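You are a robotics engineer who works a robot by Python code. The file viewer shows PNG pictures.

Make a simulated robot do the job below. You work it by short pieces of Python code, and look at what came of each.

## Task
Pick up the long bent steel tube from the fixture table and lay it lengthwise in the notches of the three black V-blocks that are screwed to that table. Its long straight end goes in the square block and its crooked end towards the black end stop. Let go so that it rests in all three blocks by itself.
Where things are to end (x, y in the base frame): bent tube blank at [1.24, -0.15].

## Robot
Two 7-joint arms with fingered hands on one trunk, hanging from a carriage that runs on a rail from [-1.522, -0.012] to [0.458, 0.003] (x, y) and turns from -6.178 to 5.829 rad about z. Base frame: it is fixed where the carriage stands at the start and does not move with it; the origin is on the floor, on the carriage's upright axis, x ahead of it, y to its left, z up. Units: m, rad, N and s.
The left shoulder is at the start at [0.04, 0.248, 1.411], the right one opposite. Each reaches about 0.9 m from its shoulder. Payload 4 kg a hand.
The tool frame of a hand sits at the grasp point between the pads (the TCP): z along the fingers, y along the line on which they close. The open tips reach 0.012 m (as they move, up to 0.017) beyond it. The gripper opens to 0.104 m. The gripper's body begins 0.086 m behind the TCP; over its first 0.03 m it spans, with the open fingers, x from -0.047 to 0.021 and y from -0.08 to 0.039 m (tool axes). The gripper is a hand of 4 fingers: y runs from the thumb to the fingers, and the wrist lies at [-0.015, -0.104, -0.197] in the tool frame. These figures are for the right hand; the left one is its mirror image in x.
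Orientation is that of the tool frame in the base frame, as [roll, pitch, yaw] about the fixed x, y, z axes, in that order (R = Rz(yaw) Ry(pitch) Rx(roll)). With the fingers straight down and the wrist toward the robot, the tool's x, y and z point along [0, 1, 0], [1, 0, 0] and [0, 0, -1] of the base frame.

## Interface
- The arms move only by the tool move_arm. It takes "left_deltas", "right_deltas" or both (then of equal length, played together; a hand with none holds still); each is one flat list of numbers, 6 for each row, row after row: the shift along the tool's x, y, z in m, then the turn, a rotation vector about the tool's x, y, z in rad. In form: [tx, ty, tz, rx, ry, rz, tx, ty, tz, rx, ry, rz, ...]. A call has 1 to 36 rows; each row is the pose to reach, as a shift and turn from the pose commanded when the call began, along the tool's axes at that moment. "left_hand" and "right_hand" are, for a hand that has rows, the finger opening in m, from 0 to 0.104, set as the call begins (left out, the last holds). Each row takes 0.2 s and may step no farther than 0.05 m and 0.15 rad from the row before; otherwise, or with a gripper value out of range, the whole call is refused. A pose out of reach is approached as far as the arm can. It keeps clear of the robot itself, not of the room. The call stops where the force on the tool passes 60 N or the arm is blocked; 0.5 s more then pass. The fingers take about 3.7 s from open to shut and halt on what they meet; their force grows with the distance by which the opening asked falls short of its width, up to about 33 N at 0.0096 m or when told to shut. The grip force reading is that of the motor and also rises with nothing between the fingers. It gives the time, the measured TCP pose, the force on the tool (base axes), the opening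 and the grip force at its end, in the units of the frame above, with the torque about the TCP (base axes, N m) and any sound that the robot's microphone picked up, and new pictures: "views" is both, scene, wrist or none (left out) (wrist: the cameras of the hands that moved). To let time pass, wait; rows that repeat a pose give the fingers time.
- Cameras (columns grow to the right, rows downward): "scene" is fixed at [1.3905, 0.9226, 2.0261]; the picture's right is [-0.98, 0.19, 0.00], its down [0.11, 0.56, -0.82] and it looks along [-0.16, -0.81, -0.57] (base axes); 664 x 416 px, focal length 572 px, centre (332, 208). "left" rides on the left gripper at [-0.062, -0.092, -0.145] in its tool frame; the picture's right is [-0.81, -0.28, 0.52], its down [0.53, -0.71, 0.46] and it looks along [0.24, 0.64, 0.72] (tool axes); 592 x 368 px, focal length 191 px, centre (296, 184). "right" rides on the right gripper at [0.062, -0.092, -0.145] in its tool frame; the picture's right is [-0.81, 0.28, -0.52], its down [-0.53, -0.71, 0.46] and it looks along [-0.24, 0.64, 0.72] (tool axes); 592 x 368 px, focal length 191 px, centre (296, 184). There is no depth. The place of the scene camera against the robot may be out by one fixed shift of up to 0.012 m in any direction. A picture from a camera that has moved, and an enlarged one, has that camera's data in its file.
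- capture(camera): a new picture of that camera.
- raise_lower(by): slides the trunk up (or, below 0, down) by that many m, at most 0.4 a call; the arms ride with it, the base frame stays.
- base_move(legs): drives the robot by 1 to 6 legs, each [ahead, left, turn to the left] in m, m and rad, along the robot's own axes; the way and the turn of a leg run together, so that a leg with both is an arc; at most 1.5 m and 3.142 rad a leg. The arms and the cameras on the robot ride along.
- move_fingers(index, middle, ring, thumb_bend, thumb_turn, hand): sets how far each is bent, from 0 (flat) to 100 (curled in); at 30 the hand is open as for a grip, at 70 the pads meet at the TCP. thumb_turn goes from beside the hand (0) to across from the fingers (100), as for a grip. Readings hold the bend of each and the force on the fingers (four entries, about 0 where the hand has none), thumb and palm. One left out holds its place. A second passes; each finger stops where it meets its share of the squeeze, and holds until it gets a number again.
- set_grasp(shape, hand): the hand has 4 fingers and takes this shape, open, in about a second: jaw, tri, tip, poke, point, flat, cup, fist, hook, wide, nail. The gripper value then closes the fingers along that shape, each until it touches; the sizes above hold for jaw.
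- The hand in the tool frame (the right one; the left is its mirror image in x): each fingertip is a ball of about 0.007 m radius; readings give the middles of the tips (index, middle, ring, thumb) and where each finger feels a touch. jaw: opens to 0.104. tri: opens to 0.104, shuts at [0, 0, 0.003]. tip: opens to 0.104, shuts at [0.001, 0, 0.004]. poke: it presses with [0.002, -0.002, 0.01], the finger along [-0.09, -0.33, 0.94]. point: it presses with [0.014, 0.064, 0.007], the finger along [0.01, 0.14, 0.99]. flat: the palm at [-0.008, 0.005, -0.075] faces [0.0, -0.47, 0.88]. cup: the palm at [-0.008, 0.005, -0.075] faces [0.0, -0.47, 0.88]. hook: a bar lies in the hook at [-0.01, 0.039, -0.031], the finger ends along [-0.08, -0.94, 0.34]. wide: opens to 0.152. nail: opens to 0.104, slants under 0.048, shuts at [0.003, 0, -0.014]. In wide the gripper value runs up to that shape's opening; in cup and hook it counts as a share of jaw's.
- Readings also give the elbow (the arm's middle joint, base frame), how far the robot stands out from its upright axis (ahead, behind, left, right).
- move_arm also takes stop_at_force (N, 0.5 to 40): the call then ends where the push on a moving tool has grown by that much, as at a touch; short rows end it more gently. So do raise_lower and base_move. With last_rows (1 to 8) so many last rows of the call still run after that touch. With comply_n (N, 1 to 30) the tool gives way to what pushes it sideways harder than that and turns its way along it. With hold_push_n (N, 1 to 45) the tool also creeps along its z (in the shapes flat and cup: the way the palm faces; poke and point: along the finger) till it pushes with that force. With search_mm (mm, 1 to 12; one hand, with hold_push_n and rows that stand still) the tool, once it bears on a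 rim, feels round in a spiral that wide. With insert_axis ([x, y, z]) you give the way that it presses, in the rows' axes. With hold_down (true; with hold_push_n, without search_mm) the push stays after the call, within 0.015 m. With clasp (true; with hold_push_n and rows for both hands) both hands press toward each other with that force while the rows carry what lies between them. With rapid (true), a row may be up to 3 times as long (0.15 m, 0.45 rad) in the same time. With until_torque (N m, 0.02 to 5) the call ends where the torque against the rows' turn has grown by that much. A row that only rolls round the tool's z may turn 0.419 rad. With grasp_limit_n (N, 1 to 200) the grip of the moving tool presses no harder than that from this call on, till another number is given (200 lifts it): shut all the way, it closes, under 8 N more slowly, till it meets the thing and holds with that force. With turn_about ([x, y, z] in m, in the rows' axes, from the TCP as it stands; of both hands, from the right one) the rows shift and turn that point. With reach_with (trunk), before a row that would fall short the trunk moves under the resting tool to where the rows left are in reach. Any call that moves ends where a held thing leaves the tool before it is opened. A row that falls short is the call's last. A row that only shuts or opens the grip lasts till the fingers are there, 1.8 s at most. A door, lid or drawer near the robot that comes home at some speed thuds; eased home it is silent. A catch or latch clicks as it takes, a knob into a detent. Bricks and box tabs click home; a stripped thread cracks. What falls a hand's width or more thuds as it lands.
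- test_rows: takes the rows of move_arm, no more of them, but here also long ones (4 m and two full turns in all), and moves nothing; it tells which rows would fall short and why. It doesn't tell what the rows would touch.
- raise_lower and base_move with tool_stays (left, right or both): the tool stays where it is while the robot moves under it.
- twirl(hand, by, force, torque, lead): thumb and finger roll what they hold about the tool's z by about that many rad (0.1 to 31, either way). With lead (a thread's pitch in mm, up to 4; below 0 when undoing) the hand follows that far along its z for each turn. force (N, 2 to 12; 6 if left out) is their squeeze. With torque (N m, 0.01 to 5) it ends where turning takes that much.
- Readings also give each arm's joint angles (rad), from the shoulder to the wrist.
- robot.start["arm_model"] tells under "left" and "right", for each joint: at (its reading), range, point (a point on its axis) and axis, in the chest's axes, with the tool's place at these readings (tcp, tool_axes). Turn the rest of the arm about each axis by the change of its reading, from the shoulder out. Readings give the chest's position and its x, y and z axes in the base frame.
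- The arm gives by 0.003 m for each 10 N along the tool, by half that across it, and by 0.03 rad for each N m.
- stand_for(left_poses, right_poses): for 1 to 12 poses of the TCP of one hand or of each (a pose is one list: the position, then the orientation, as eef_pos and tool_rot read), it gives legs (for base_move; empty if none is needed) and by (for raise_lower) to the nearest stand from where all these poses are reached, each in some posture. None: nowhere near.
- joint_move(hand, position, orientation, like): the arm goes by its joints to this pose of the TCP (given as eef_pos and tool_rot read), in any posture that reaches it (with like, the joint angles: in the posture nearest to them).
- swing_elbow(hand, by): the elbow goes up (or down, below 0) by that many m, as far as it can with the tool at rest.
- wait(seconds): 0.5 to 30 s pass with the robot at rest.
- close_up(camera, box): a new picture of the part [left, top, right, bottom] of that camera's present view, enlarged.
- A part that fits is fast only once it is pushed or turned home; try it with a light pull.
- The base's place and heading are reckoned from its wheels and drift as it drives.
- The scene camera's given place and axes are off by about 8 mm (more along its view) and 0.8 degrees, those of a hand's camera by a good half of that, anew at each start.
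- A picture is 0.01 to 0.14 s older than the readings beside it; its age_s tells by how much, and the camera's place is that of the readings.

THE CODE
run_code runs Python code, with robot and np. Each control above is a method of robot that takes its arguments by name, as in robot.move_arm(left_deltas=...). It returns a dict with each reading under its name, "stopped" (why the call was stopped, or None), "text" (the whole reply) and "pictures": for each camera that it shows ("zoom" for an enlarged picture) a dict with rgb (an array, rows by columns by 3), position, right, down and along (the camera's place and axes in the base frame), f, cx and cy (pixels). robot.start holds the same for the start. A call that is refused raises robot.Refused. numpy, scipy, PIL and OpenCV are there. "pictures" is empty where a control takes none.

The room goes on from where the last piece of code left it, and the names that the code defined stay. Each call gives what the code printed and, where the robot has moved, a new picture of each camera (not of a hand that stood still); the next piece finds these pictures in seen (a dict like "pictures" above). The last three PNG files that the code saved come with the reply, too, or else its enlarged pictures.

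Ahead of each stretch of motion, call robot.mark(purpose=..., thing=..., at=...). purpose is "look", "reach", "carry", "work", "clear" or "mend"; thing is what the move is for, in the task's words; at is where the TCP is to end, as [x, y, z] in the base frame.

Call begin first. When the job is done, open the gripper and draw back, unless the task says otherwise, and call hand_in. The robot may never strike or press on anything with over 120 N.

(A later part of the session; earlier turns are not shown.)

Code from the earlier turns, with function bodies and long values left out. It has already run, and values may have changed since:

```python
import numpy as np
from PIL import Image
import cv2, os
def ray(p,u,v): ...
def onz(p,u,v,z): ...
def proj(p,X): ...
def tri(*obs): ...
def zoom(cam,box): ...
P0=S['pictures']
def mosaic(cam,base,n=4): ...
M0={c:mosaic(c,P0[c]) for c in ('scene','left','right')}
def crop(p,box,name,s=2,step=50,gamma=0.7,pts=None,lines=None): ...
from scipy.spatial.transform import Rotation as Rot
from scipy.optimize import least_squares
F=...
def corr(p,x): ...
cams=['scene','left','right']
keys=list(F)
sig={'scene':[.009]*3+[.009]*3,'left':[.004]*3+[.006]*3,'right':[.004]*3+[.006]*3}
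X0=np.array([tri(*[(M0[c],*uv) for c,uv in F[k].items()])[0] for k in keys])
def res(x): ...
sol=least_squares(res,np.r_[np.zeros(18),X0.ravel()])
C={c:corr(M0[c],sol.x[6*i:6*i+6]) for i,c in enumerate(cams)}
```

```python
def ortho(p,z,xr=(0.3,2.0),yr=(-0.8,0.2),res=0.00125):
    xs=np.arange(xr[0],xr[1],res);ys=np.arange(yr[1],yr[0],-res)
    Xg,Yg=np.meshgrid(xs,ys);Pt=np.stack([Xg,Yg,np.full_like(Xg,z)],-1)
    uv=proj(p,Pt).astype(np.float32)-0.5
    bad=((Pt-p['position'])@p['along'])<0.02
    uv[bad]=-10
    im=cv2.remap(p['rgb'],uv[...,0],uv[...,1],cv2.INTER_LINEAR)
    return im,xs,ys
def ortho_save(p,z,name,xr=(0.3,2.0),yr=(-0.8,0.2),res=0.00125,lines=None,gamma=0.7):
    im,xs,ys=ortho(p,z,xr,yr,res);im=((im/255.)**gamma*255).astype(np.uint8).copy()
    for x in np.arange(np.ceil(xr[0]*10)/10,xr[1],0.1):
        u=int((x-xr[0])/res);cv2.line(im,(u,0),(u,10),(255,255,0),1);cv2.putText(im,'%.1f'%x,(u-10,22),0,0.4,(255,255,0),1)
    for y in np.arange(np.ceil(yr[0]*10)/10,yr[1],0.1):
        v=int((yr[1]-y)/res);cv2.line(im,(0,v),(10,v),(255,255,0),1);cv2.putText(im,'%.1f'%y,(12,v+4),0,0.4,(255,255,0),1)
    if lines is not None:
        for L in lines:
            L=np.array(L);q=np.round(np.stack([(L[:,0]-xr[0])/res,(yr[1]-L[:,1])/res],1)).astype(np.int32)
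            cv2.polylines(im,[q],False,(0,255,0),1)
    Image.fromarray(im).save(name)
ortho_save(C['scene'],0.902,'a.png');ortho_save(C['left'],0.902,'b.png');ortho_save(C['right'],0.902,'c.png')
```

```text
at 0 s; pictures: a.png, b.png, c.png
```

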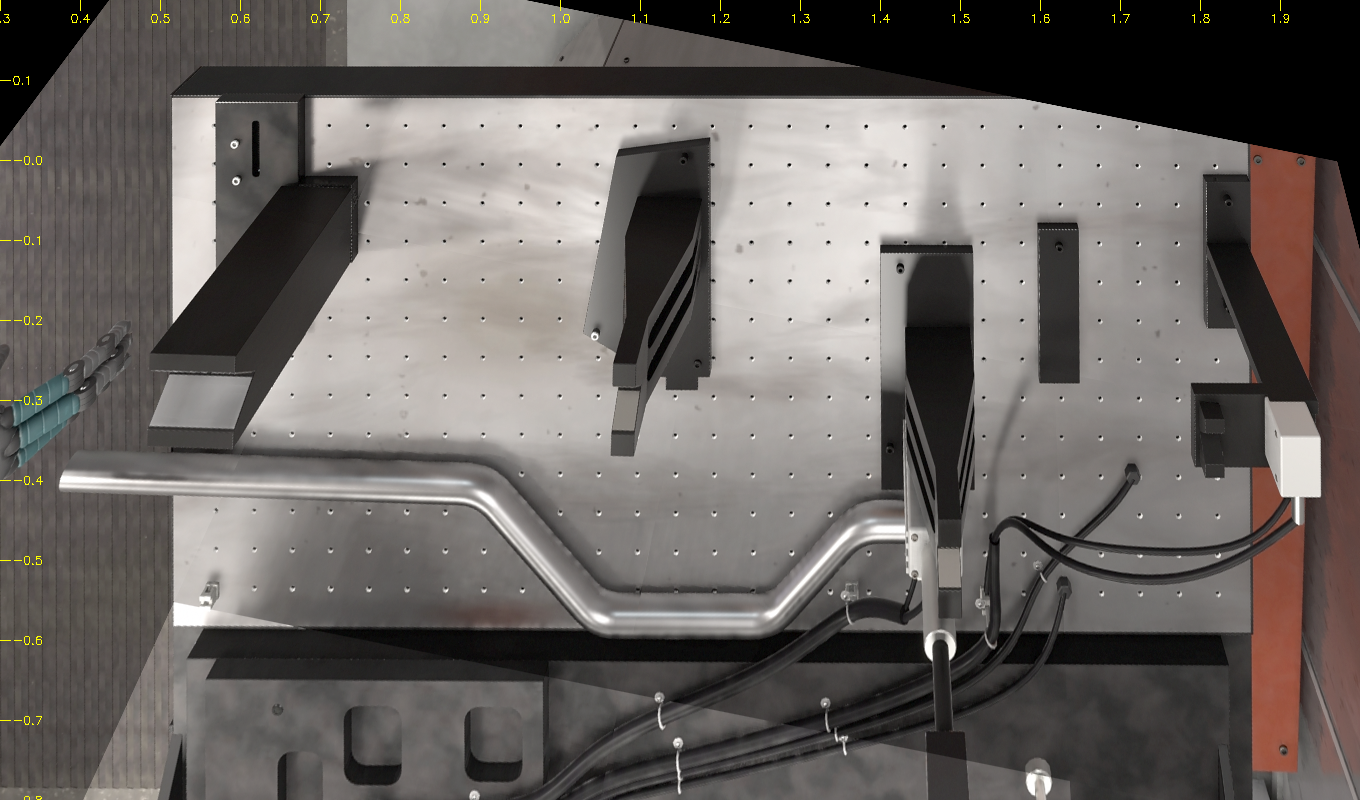

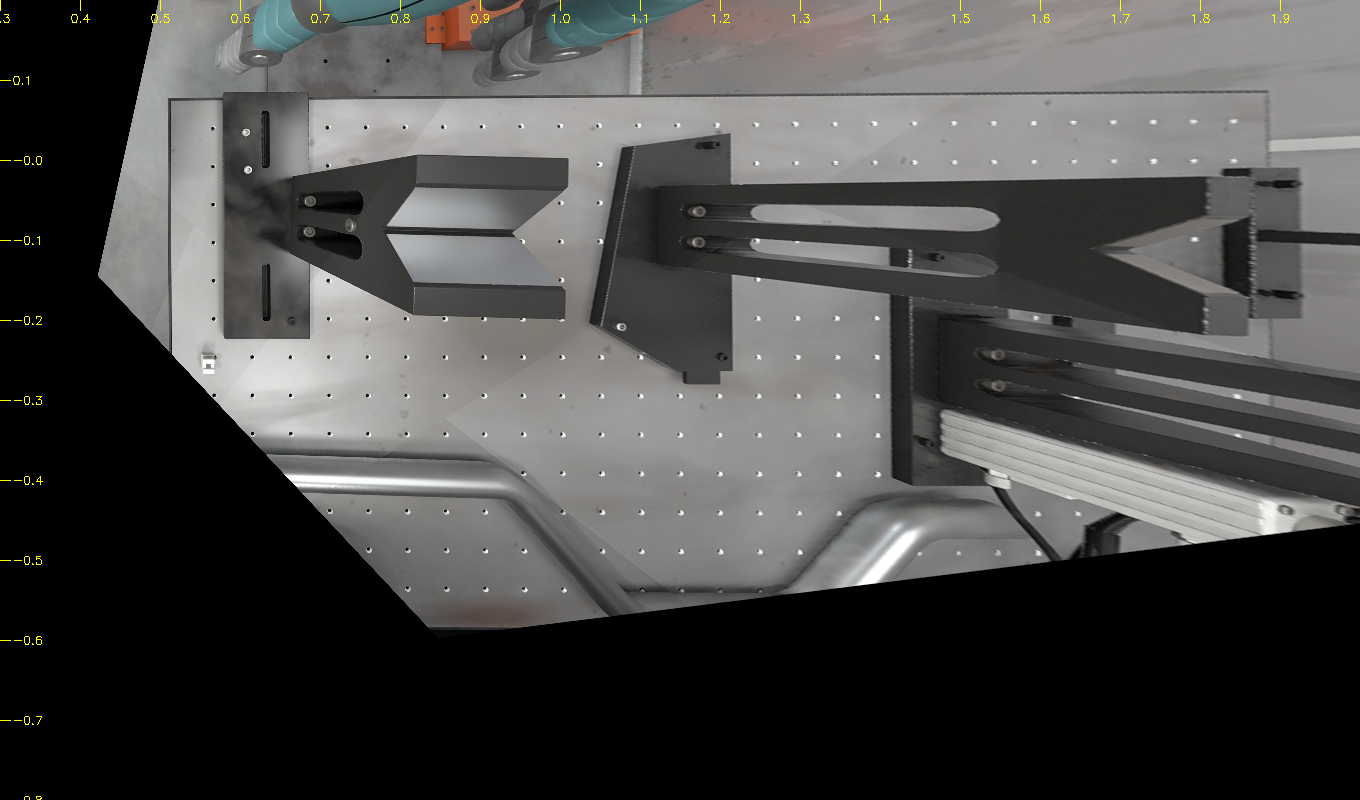

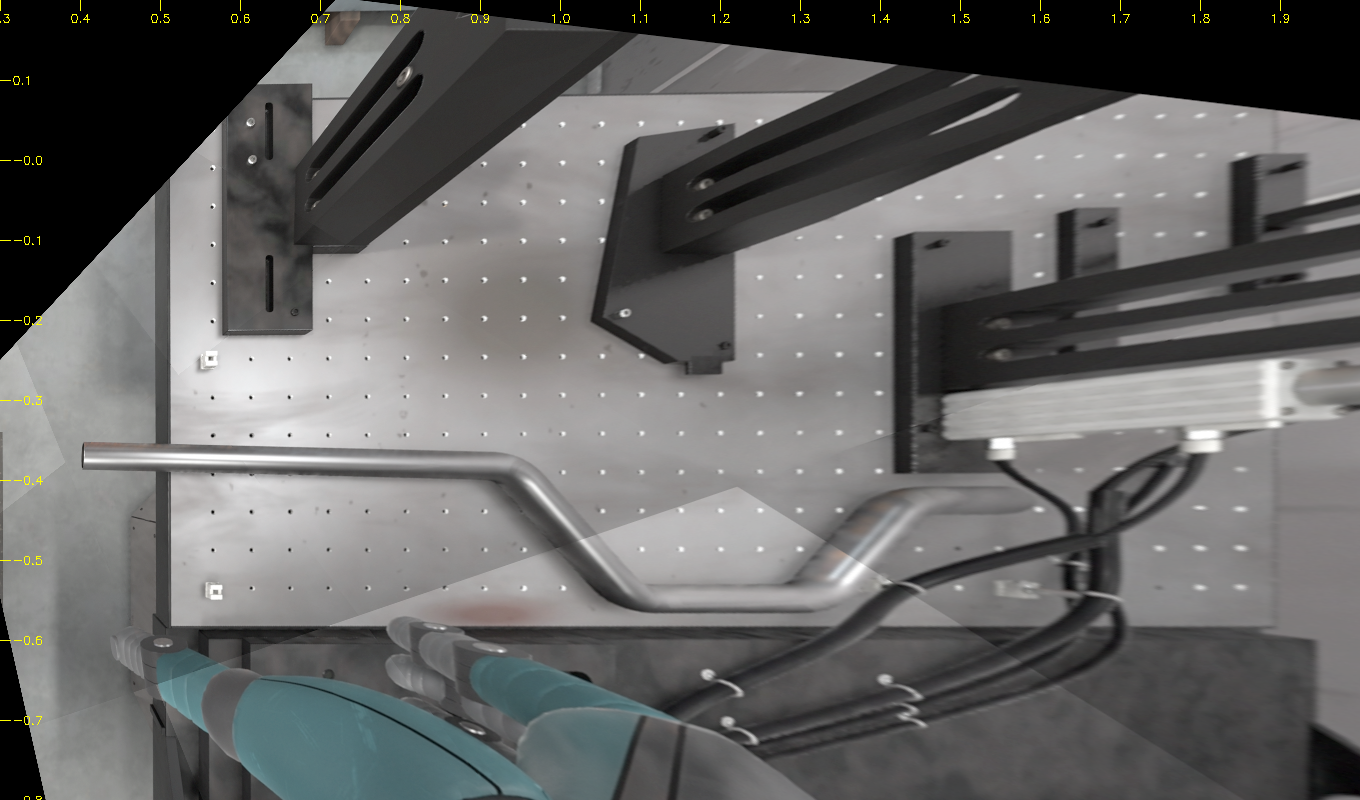

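```python
from scipy import ndimage as ndi
def gridpt(g,i,j):
    x0,y0,z,yaw,pit=g;c,s=np.cos(yaw),np.sin(yaw)
    i=np.asarray(i,float);j=np.asarray(j,float)
    return np.stack([x0+pit*(c*i+s*j),y0+pit*(s*i-c*j),z+0*i],-1)
def find_holes(p,g,imax=27,tol=0.012,maxd=9):
    out=[]
    gray=p['rgb'].astype(np.float32).mean(-1)
    for i in range(0,imax):
        for j in range(13):
            X=gridpt(g,i,j)
            if (X-p['position'])@p['along']<0.05 or np.linalg.norm(X-p['position'])>maxd: continue
            a=np.arange(-0.02,0.0201,0.0005);A,B=np.meshgrid(a,a)
            uv=proj(p,X+np.stack([A,B,0*A],-1)).astype(np.float32)-0.5
            if uv.min()<0 or uv[...,0].max()>gray.shape[1]-1 or uv[...,1].max()>gray.shape[0]-1: continue
            w=cv2.remap(gray,uv[...,0],uv[...,1],cv2.INTER_LINEAR)
            bg=ndi.median_filter(w[::2,::2],size=21,mode='reflect');bg=cv2.resize(bg,w.shape[::-1])
            if bg.min()<55 or bg.max()-bg.min()>45: continue
            d=np.abs(w-bg)>22
            d=ndi.binary_fill_holes(ndi.binary_closing(d,iterations=3))
            lab,n=ndi.label(d)
            if n==0: continue
            sz=ndi.sum(d,lab,range(1,n+1));k=np.argmax(sz)
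            if sz[k]<70 or sz[k]>520 or sz.sum()>1.3*sz[k]: continue
            m=lab==k+1
            cx=(A[m].min()+A[m].max())/2;cy=(B[m].min()+B[m].max())/2
            if np.hypot(cx,cy)>tol or np.ptp(A[m])>0.016 or np.ptp(B[m])>0.016: continue
            out.append((i,j,*proj(p,X+[cx,cy,0])))
    return np.array(out)
g=np.array([0.566,0.042,0.902,-0.002,0.0483])
Hs={c:find_holes(C[c],g,imax=27 if c=='scene' else 15) for c in cams}
print({c:len(Hs[c]) for c in cams})
def res2(x):
    Cc={c:corr(M0[c],x[6*i:6*i+6]) for i,c in enumerate(cams)}
    r=[res(x[:-5])]
    for c in cams:
        h=Hs[c];r.append(((proj(Cc[c],gridpt(x[-5:],h[:,0],h[:,1]))-h[:,2:])/1.5).ravel())
    return np.concatenate(r)
x=np.r_[sol.x,g]
for it in range(2):
    s2=least_squares(res2,x,loss='soft_l1');x=s2.x
    C={c:corr(M0[c],x[6*i:6*i+6]) for i,c in enumerate(cams)};g=x[-5:]
    print(s2.cost,x[:18].reshape(3,6).round(4),g)
    for c in cams:
        h=Hs[c];print(c,len(h),np.std(proj(C[c],gridpt(g,h[:,0],h[:,1]))-h[:,2:],0))
    if it==0: Hs={c:find_holes(C[c],g,tol=0.005) for c in cams}
for k,Xk in zip(keys,x[18:-5].reshape(-1,3)): print(k,Xk.round(4))
xBA=x.copy()
```

```text
{'scene': 159, 'left': 78, 'right': 96}
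28.639598143221832 [[ 0.005  -0.0011 -0.0106  0.0038  0.008  -0.0004]
 [ 0.0034 -0.0006 -0.0015  0.0075  0.0077  0.0035]
 [-0.007   0.0008  0.0039 -0.0019  0.0102  0.003 ]] [0.55971249 0.04206279 0.89792806 0.00510043 0.0481342 ]
scene 159 [0.58286675 0.27282119]
left 78 [0.40554805 0.26757846]
right 96 [0.33626052 0.30385838]
31.40067221670095 [[ 0.005  -0.0012 -0.0104  0.0038  0.008  -0.0003]
 [ 0.0035 -0.0005 -0.0015  0.0074  0.0076  0.0034]
 [-0.0072  0.0007  0.0038 -0.0018  0.0098  0.003 ]] [0.55973057 0.04202693 0.89806708 0.00513282 0.04813334]
scene 162 [0.5841311  0.28785583]
left 109 [0.3410497  0.23459876]
right 127 [0.35553882 0.37166927]
sA [0.5979 0.0328 0.9158]
sB [ 0.6001 -0.0121  0.916 ]
sM [ 1.0439 -0.199   0.9156]
bM+ [1.1529 0.0167 0.9158]
bM- [ 1.1696 -0.2369  0.9117]
b3+ [ 1.4195 -0.1165  0.9137]
b3- [ 1.4067 -0.3372  0.9137]
q+- [ 0.7381 -0.1149  1.1123]
q-- [ 0.6519 -0.1134  1.1121]
q++ [ 0.7416 -0.0225  1.1118]
q-+ [ 0.6544 -0.0206  1.112 ]
p-+ [0.5717 0.0822 0.9113]
p++ [0.674  0.0827 0.9115]
p-- [ 0.5731 -0.2175  0.9106]
p+- [ 0.6753 -0.2163  0.912 ]
t-- [ 0.5092 -0.5825  0.8995]
at 0 s; pictures: none, as the robot has not moved
```

```python
zt=g[2]
ortho_save(C['scene'],zt+0.0165,'a.png',xr=(0.35,1.6),yr=(-0.68,-0.3),res=0.0008)
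ortho_save(C['left'],zt+0.0165,'b.png',xr=(0.35,1.6),yr=(-0.68,-0.3),res=0.0008)
ortho_save(C['right'],zt+0.0165,'c.png',xr=(0.35,1.6),yr=(-0.68,-0.3),res=0.0008)
ims=[np.array(Image.open(n)) for n in ('a.png','b.png','c.png')]
Image.fromarray(np.vstack(ims)).save('a.png')
ortho_save(C['scene'],1.112,'b.png',xr=(0.6,1.9),yr=(-0.4,0.1),res=0.0008)
crop(M0['right'],[1050,0,1450,400],'c.png',s=3)
```

```text
at 0 s; pictures: a.png, b.png, c.png
```

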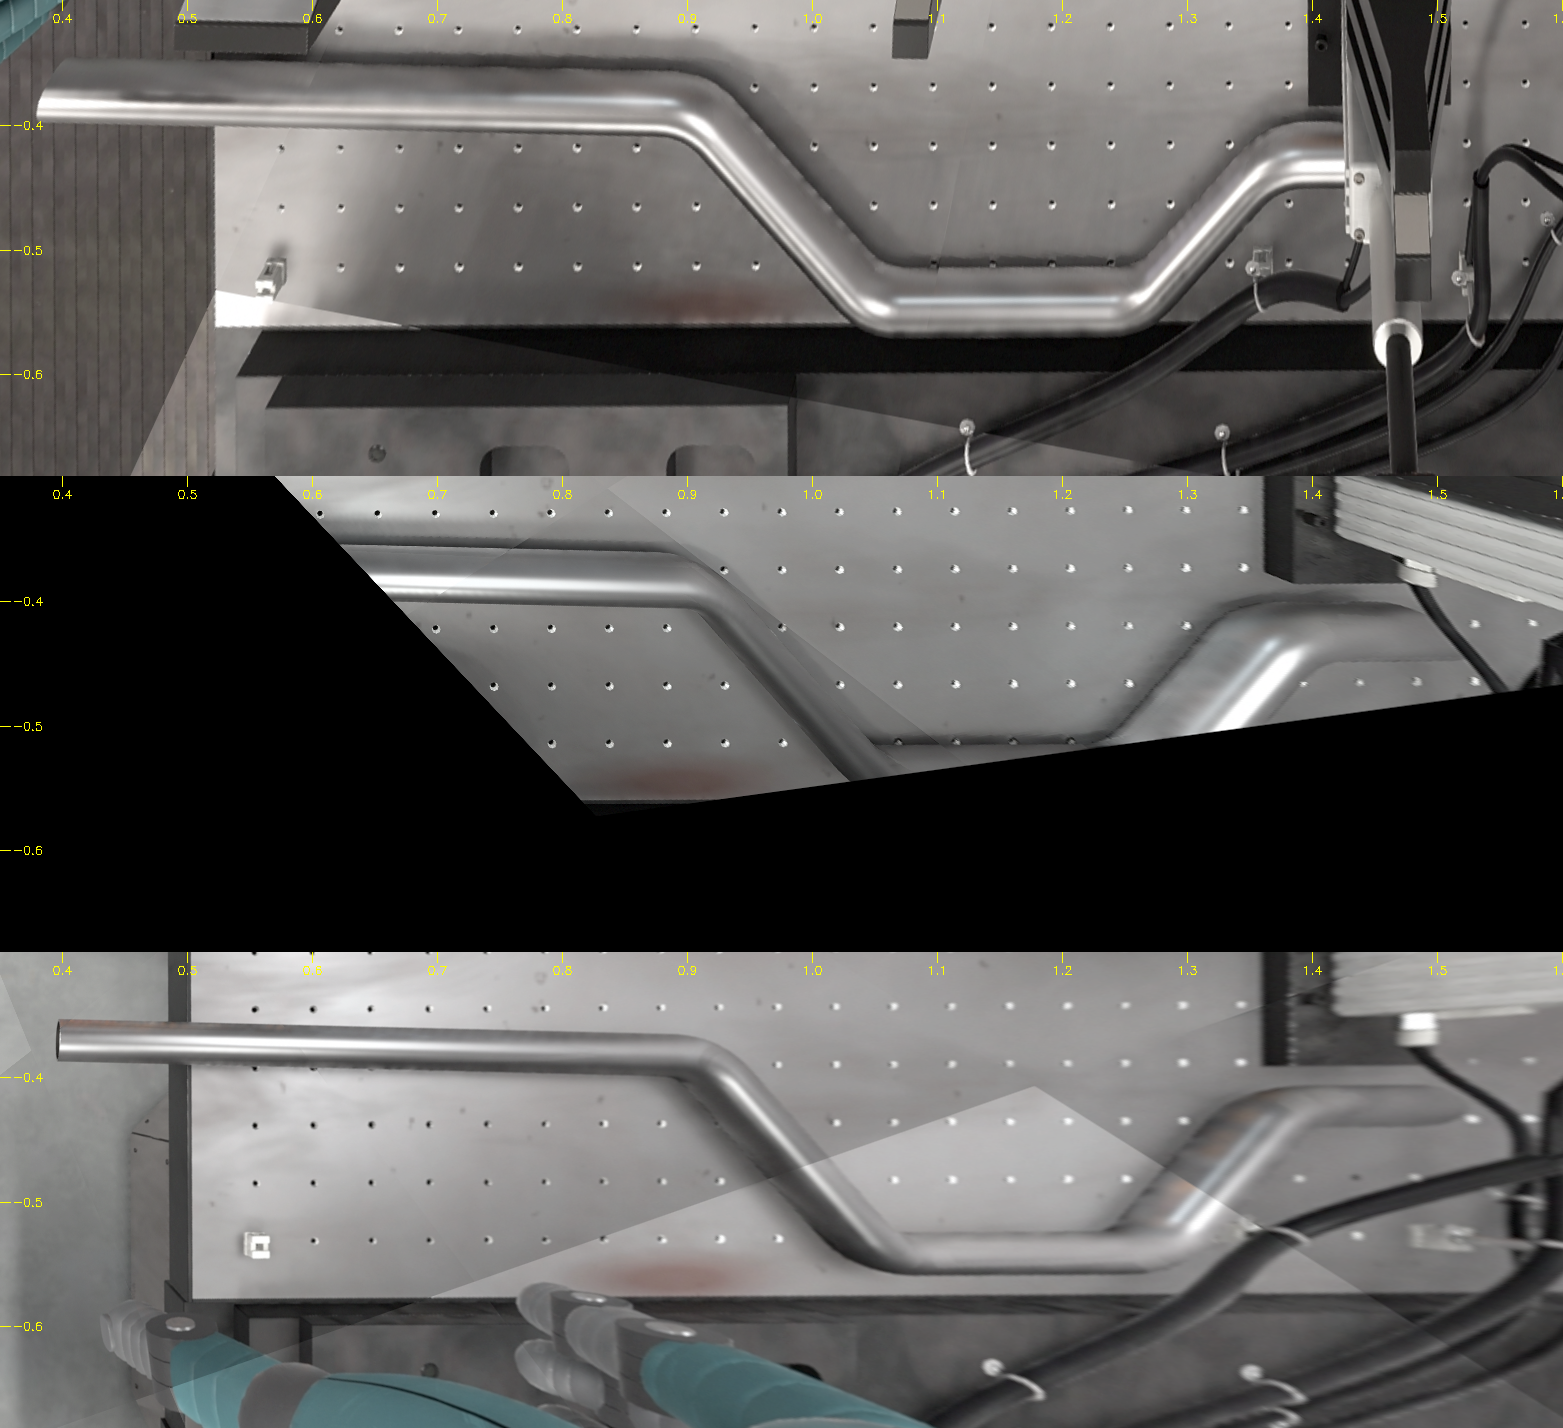

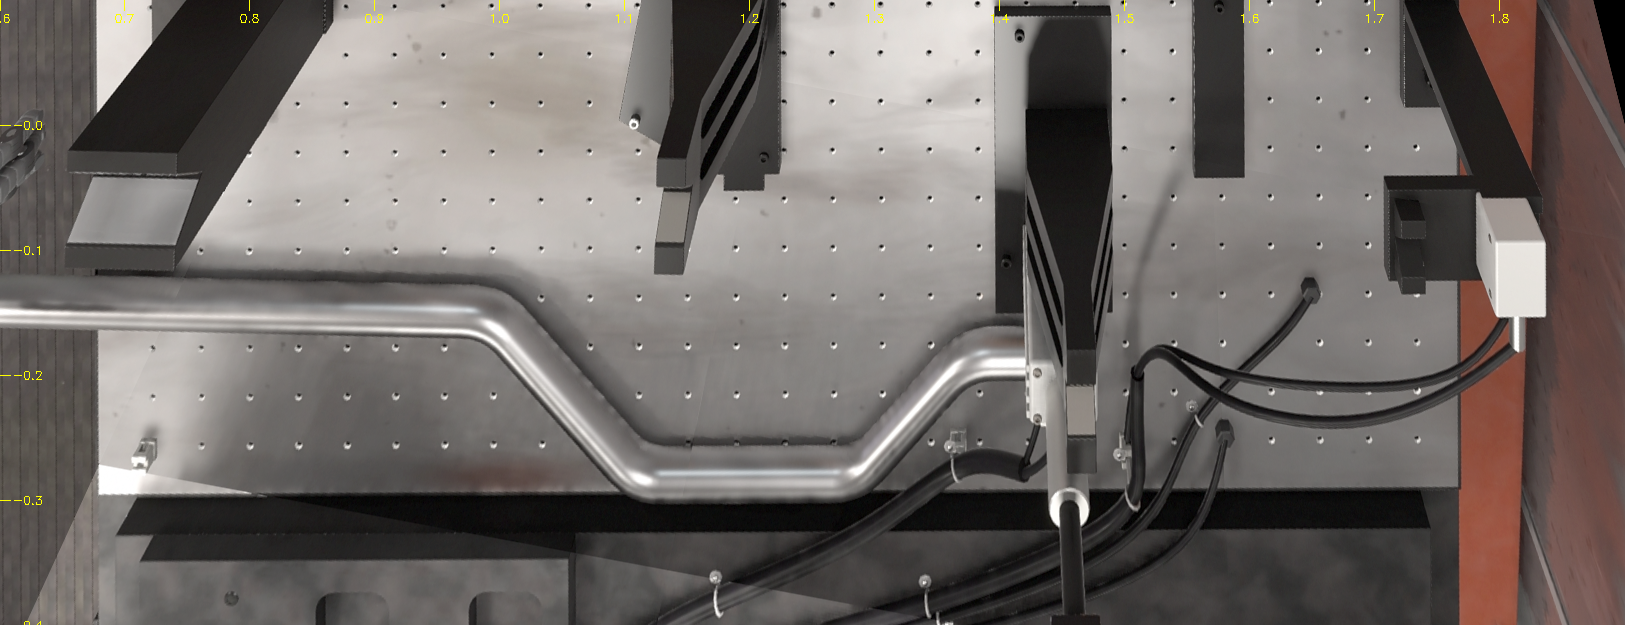

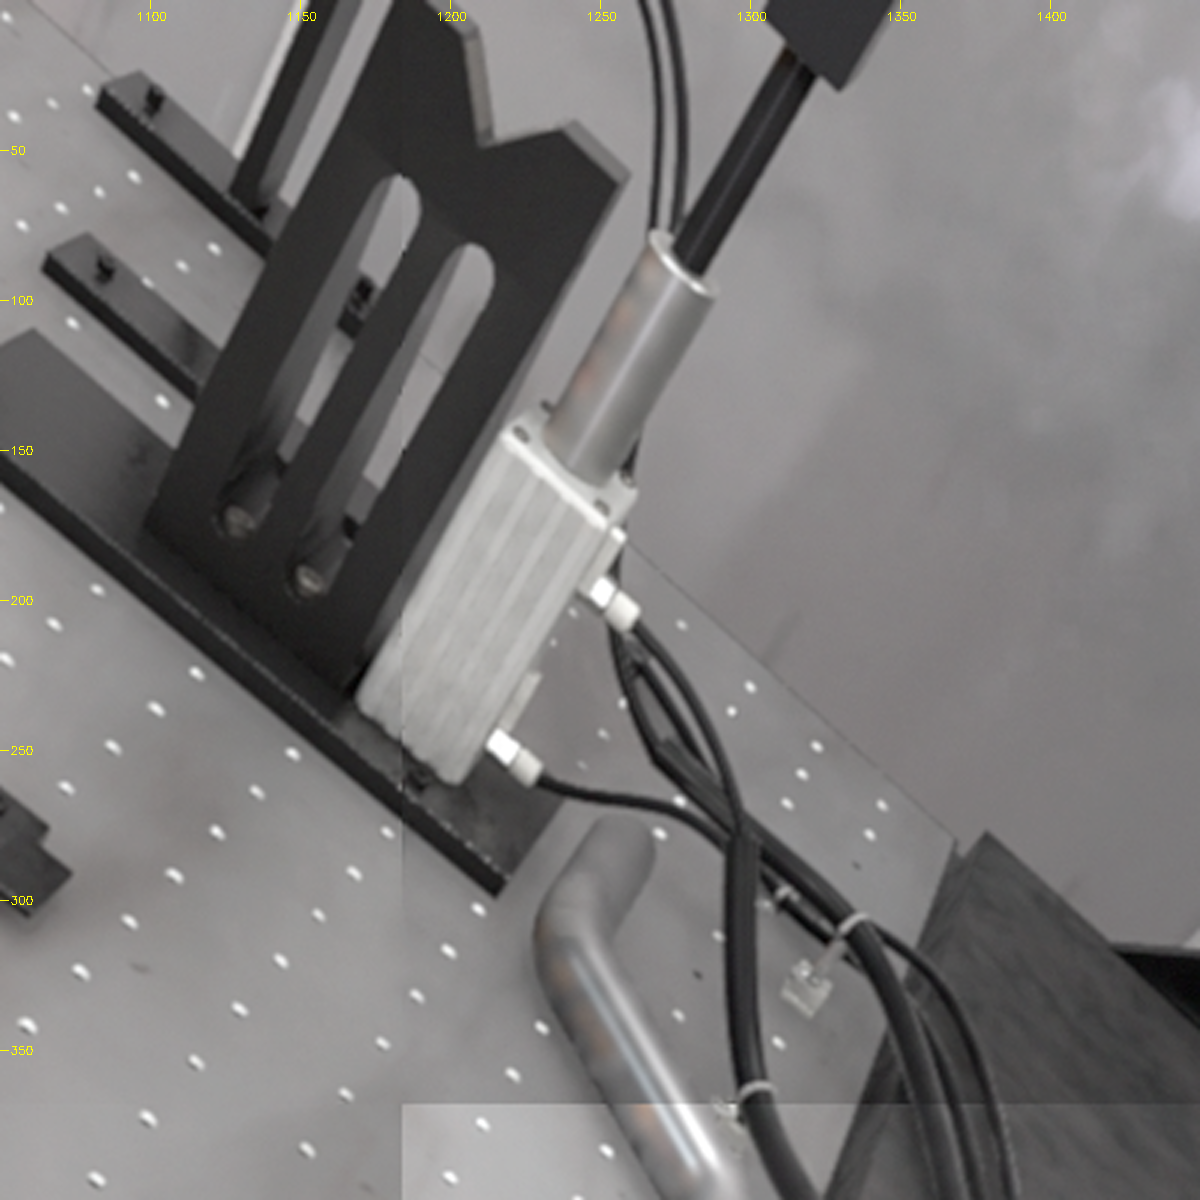

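```python
def T(**o):
    X,r=tri(*[(C[c],*uv) for c,uv in o.items()]);return X.round(4),np.round(r,4)
R3=lambda u,v:(1050+u/3,v/3)
SA=lambda u,v:(700+u/1.5,650+v/1.5)
LA=lambda u,v:(950+u/1.6,v/1.6)
SC=lambda u,v:(100+u/1.5,950+v/1.5)
SB=lambda u,v:(1200+u/1.2,800+v/1.2)
print('hose junction',T(scene=SA(328,443),right=R3(741,838)))
print('hose tie',T(scene=SA(455,435),right=R3(752,1095)))
print('lower port',T(left=LA(682,115),right=R3(530,772)))
print('V3 top y- x-',T(scene=SA(246,452),right=R3(615,187)))
print('V3 notch y- x-',T(scene=SA(248,490),right=R3(560,130)))
print('V3 notch y+ x-',T(scene=SA(254,556),right=R3(460,32)))
print('clamp collar top',T(scene=SA(240,412),right=R3(680,265)))
print('clamp head low',T(scene=SA(268,298),right=R3(766,18)))
print('V2 y- x-',T(scene=SB(265,297),left=LA(369,225)))
print('V2 y+ x-',T(scene=SB(304,420),left=LA(194,379)))
print('V2 notch y- x-',T(scene=SB(272,324),left=LA(327,259)))
print('V2 notch y+ x-',T(scene=SB(294,389),left=LA(239,341)))
crop(M0['left'],[970,0,1110,110],'a.png',s=7,step=20)
crop(M0['scene'],[150,1100,450,1320],'b.png',s=4,step=20,gamma=0.55)
crop(M0['left'],[0,0,1400,1472],'c.png',s=0.7,step=100)
```

```text
hose junction (array([ 1.4223, -0.4608,  0.9737]), array([0.0006, 0.0006]))
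hose tie (array([ 1.3582, -0.5238,  0.9224]), array([0.0005, 0.0005]))
lower port (array([ 1.4513, -0.3721,  0.9269]), array([0.0002, 0.0002]))
V3 top y- x- (array([ 1.454 , -0.2888,  1.1028]), array([0.001, 0.001]))
V3 notch y- x- (array([ 1.4541, -0.2619,  1.1034]), array([0.0005, 0.0005]))
V3 notch y+ x- (array([ 1.453 , -0.2159,  1.1041]), array([0.0004, 0.0004]))
clamp collar top (array([ 1.4559, -0.3226,  1.0991]), array([0.0014, 0.0014]))
clamp head low (array([ 1.4375, -0.3075,  1.1711]), array([0.0006, 0.0006]))
V2 y- x- (array([ 1.1212, -0.1263,  1.1059]), array([0.0004, 0.0004]))
V2 y+ x- (array([ 1.1237, -0.0329,  1.1061]), array([0.0006, 0.0006]))
V2 notch y- x- (array([ 1.1227, -0.1051,  1.1063]), array([0.0007, 0.0007]))
V2 notch y+ x- (array([ 1.123 , -0.0571,  1.1052]), array([0.001, 0.001]))
at 0 s; pictures: a.png, b.png, c.png
```

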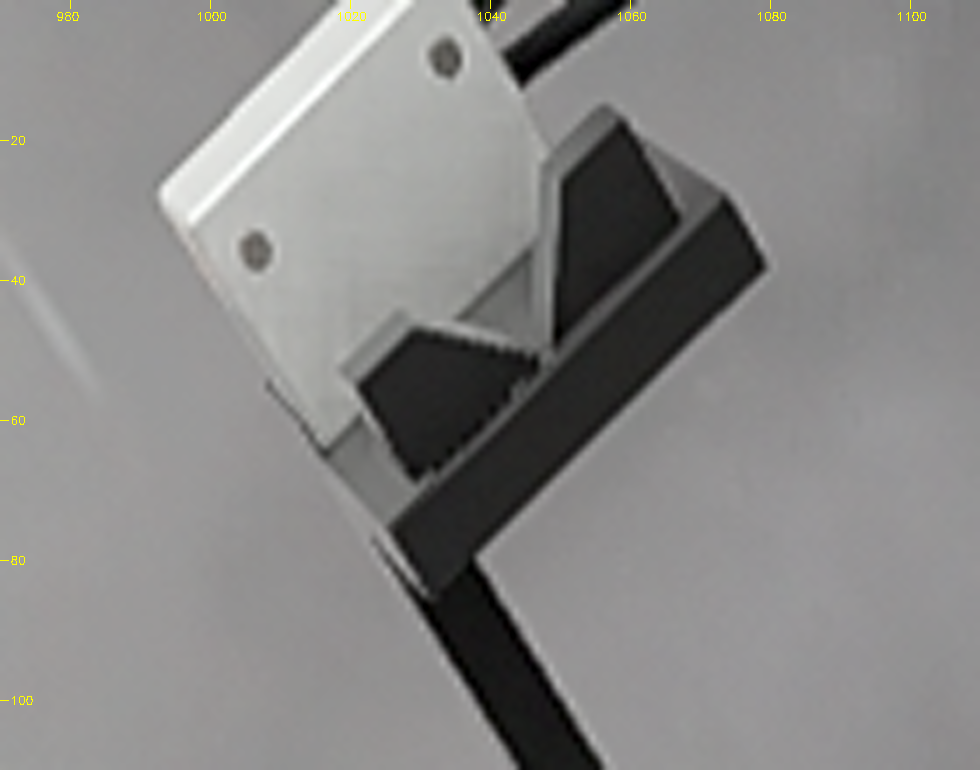

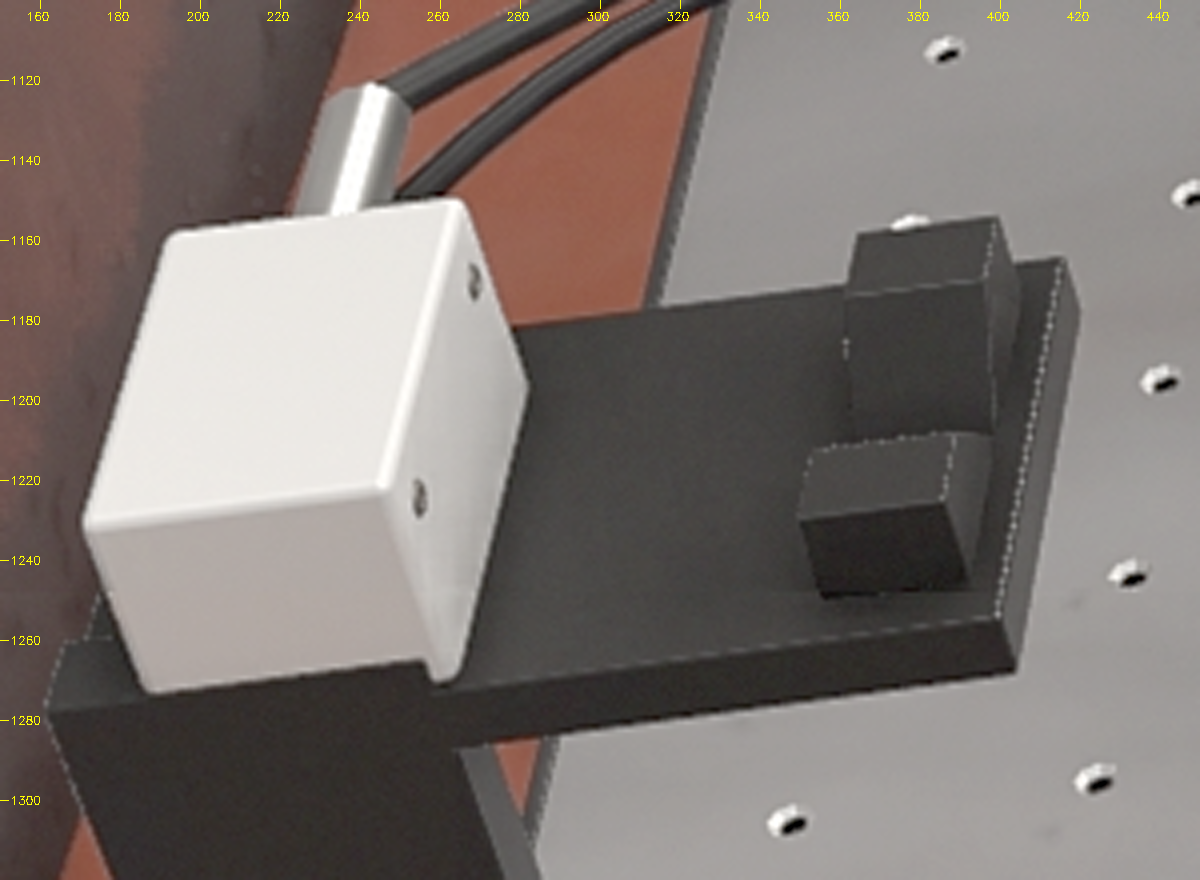

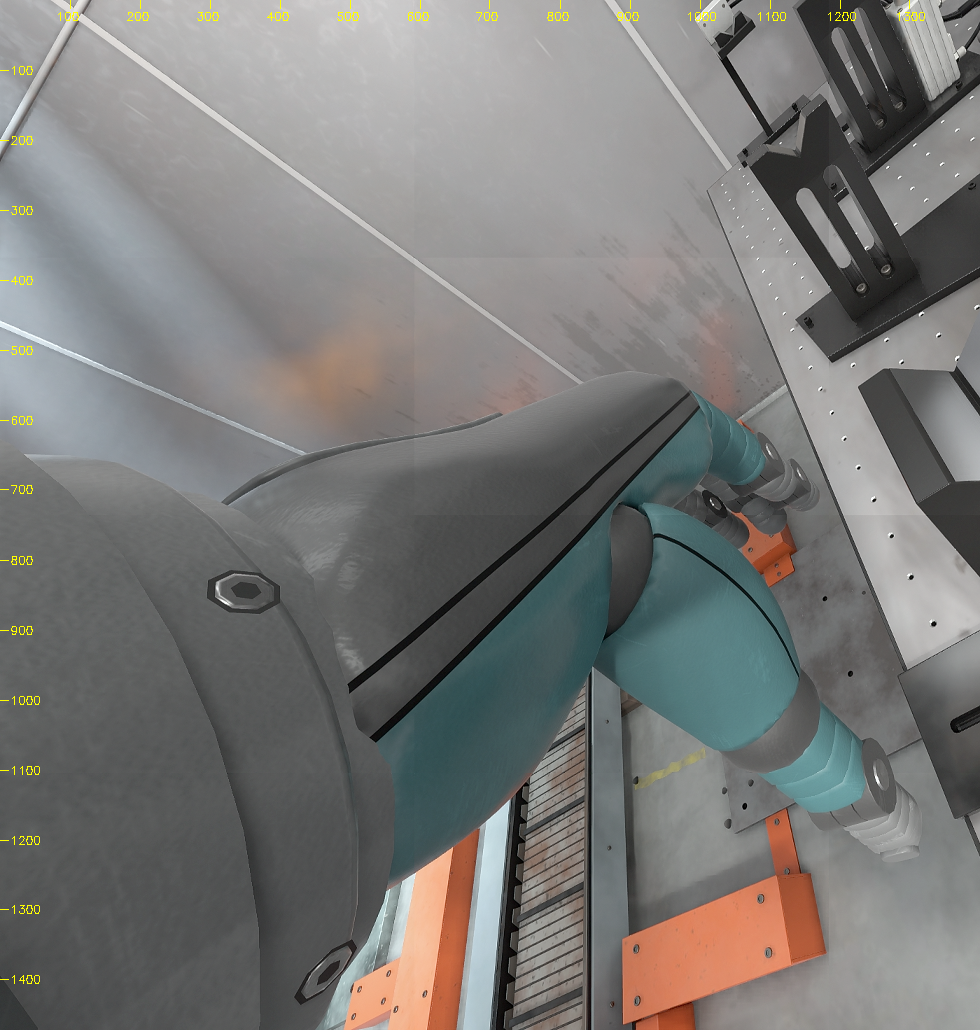

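```python
LE=lambda u,v:(970+u/7,v/7)
SE=lambda u,v:(150+u/4,1100+v/4)
print('box screw y+',T(scene=SE(419,497),left=LE(256,250)))
print('box screw y-',T(scene=SE(475,282),left=LE(445,58)))
print('small V y- outer',T(scene=SE(997,217),left=LE(619,118)))
print('small V y- inner',T(scene=SE(985,280),left=LE(561,180)))
print('small V y+ inner',T(scene=SE(953,433),left=LE(416,326)))
print('small V y+ outer',T(scene=SE(944,500),left=LE(356,385)))
print('shelf y- x-',T(scene=SE(1063,258),left=LE(724,194)))
print('shelf y+ x-',T(scene=SE(999,616),left=LE(388,524)))
LB=lambda u,v:(1150+u/1.1,350+v/1.1)
def onx(p,u,v,x):
    o,d=ray(p,u,v);return o+d*(x-o[0])/d[0]
print('V1 near notch', onz(C['left'],*LB(439,247),1.112),onz(C['left'],*LB(229,374),1.112),onx(C['left'],*LB(357,369),0.653))
print('V1 far notch', onz(C['left'],*LB(285,82),1.112),onz(C['left'],*LB(124,195),1.112),onx(C['left'],*LB(234,199),0.740))
print('V2 bottom',onx(C['left'],*LA(309,360),1.1228))
print('V3 bottom',onx(C['right'],*R3(482,148),1.4535))
# tube model
rt=0.016
V=np.array([[0.397,-0.3705],[0.907,-0.3835],[1.052,-0.541],[1.262,-0.541],[1.370,-0.4235],[1.482,-0.4235]])
def tube_line(V,z,Rb=0.04,ds=0.004):
    pts=[V[0]]
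    for a,b,c in zip(V[:-2],V[1:-1],V[2:]):
        u=(b-a)/np.linalg.norm(b-a);w=(c-b)/np.linalg.norm(c-b);th=np.arccos(u@w);t=Rb*np.tan(th/2)
        for s in np.linspace(0,1,8): pts.append((1-s)**2*(b-u*t)+2*s*(1-s)*b+s*s*(b+w*t))
    pts.append(V[-1]);pts=np.array(pts)
    L=np.r_[0,np.cumsum(np.linalg.norm(np.diff(pts,axis=0),axis=1))];s=np.linspace(0,L[-1],int(L[-1]/ds))
    return np.stack([np.interp(s,L,pts[:,0]),np.interp(s,L,pts[:,1]),np.full_like(s,z)],1)
def sil(p,Lc,r=rt):
    t=np.gradient(Lc,axis=0);t/=np.linalg.norm(t,axis=1)[:,None]
    n=np.cross(t,Lc-p['position']);n/=np.linalg.norm(n,axis=1)[:,None]
    out=[Lc+r*n,Lc-r*n]
    for k in (0,-1):
        b=np.cross(t[k],n[k]);a=np.linspace(0,2*np.pi,30)[:,None]
        out.append(Lc[k]+r*(np.cos(a)*n[k]+np.sin(a)*b))
    res_=[]
    for o in out:
        ok=((o-p['position'])@p['along'])>0.02
        if ok.sum()>1: res_.append(proj(p,o[ok]))
    return res_
L0=tube_line(V,zt+rt)
print('com',L0.mean(0),'bbox centre',(L0.min(0)+L0.max(0))/2)
crop(M0['right'],[1000,230,1400,600],'a.png',s=3,lines=sil(C['right'],L0))
crop(M0['left'],[1350,0,2368,550],'b.png',s=1.5,lines=sil(C['left'],L0))
crop(M0['scene'],[800,820,2300,1120],'c.png',s=1.2,lines=sil(C['scene'],L0))
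```

```text
box screw y+ (array([ 1.7924, -0.0923,  1.1105]), array([0., 0.]))
box screw y- (array([ 1.7924, -0.1361,  1.1106]), array([0.0001, 0.0001]))
small V y- outer (array([ 1.7259, -0.1505,  1.0986]), array([0., 0.]))
small V y- inner (array([ 1.726 , -0.1375,  1.0982]), array([0., 0.]))
small V y+ inner (array([ 1.7262, -0.1055,  1.0981]), array([0.0001, 0.0001]))
small V y+ outer (array([ 1.7257, -0.0921,  1.0982]), array([0.0001, 0.0001]))
shelf y- x- (array([ 1.7211, -0.1588,  1.0822]), array([0., 0.]))
shelf y+ x- (array([ 1.7207, -0.0843,  1.0823]), array([0.0002, 0.0002]))
V1 near notch [ 0.65215844 -0.09709779  1.112     ] [ 0.65376104 -0.03684319  1.112     ] [ 0.653      -0.06681443  1.08245469]
V1 far notch [ 0.73954051 -0.09923299  1.112     ] [ 0.74076297 -0.03853973  1.112     ] [ 0.74       -0.06881626  1.08223883]
V2 bottom [ 1.1228     -0.07852268  1.08172381]
V3 bottom [ 1.4535     -0.24000023  1.08225768]
com [ 0.9565434  -0.43857493  0.91406708] bbox centre [ 0.9395     -0.45575     0.91406708]
at 0 s; pictures: a.png, b.png, c.png
```

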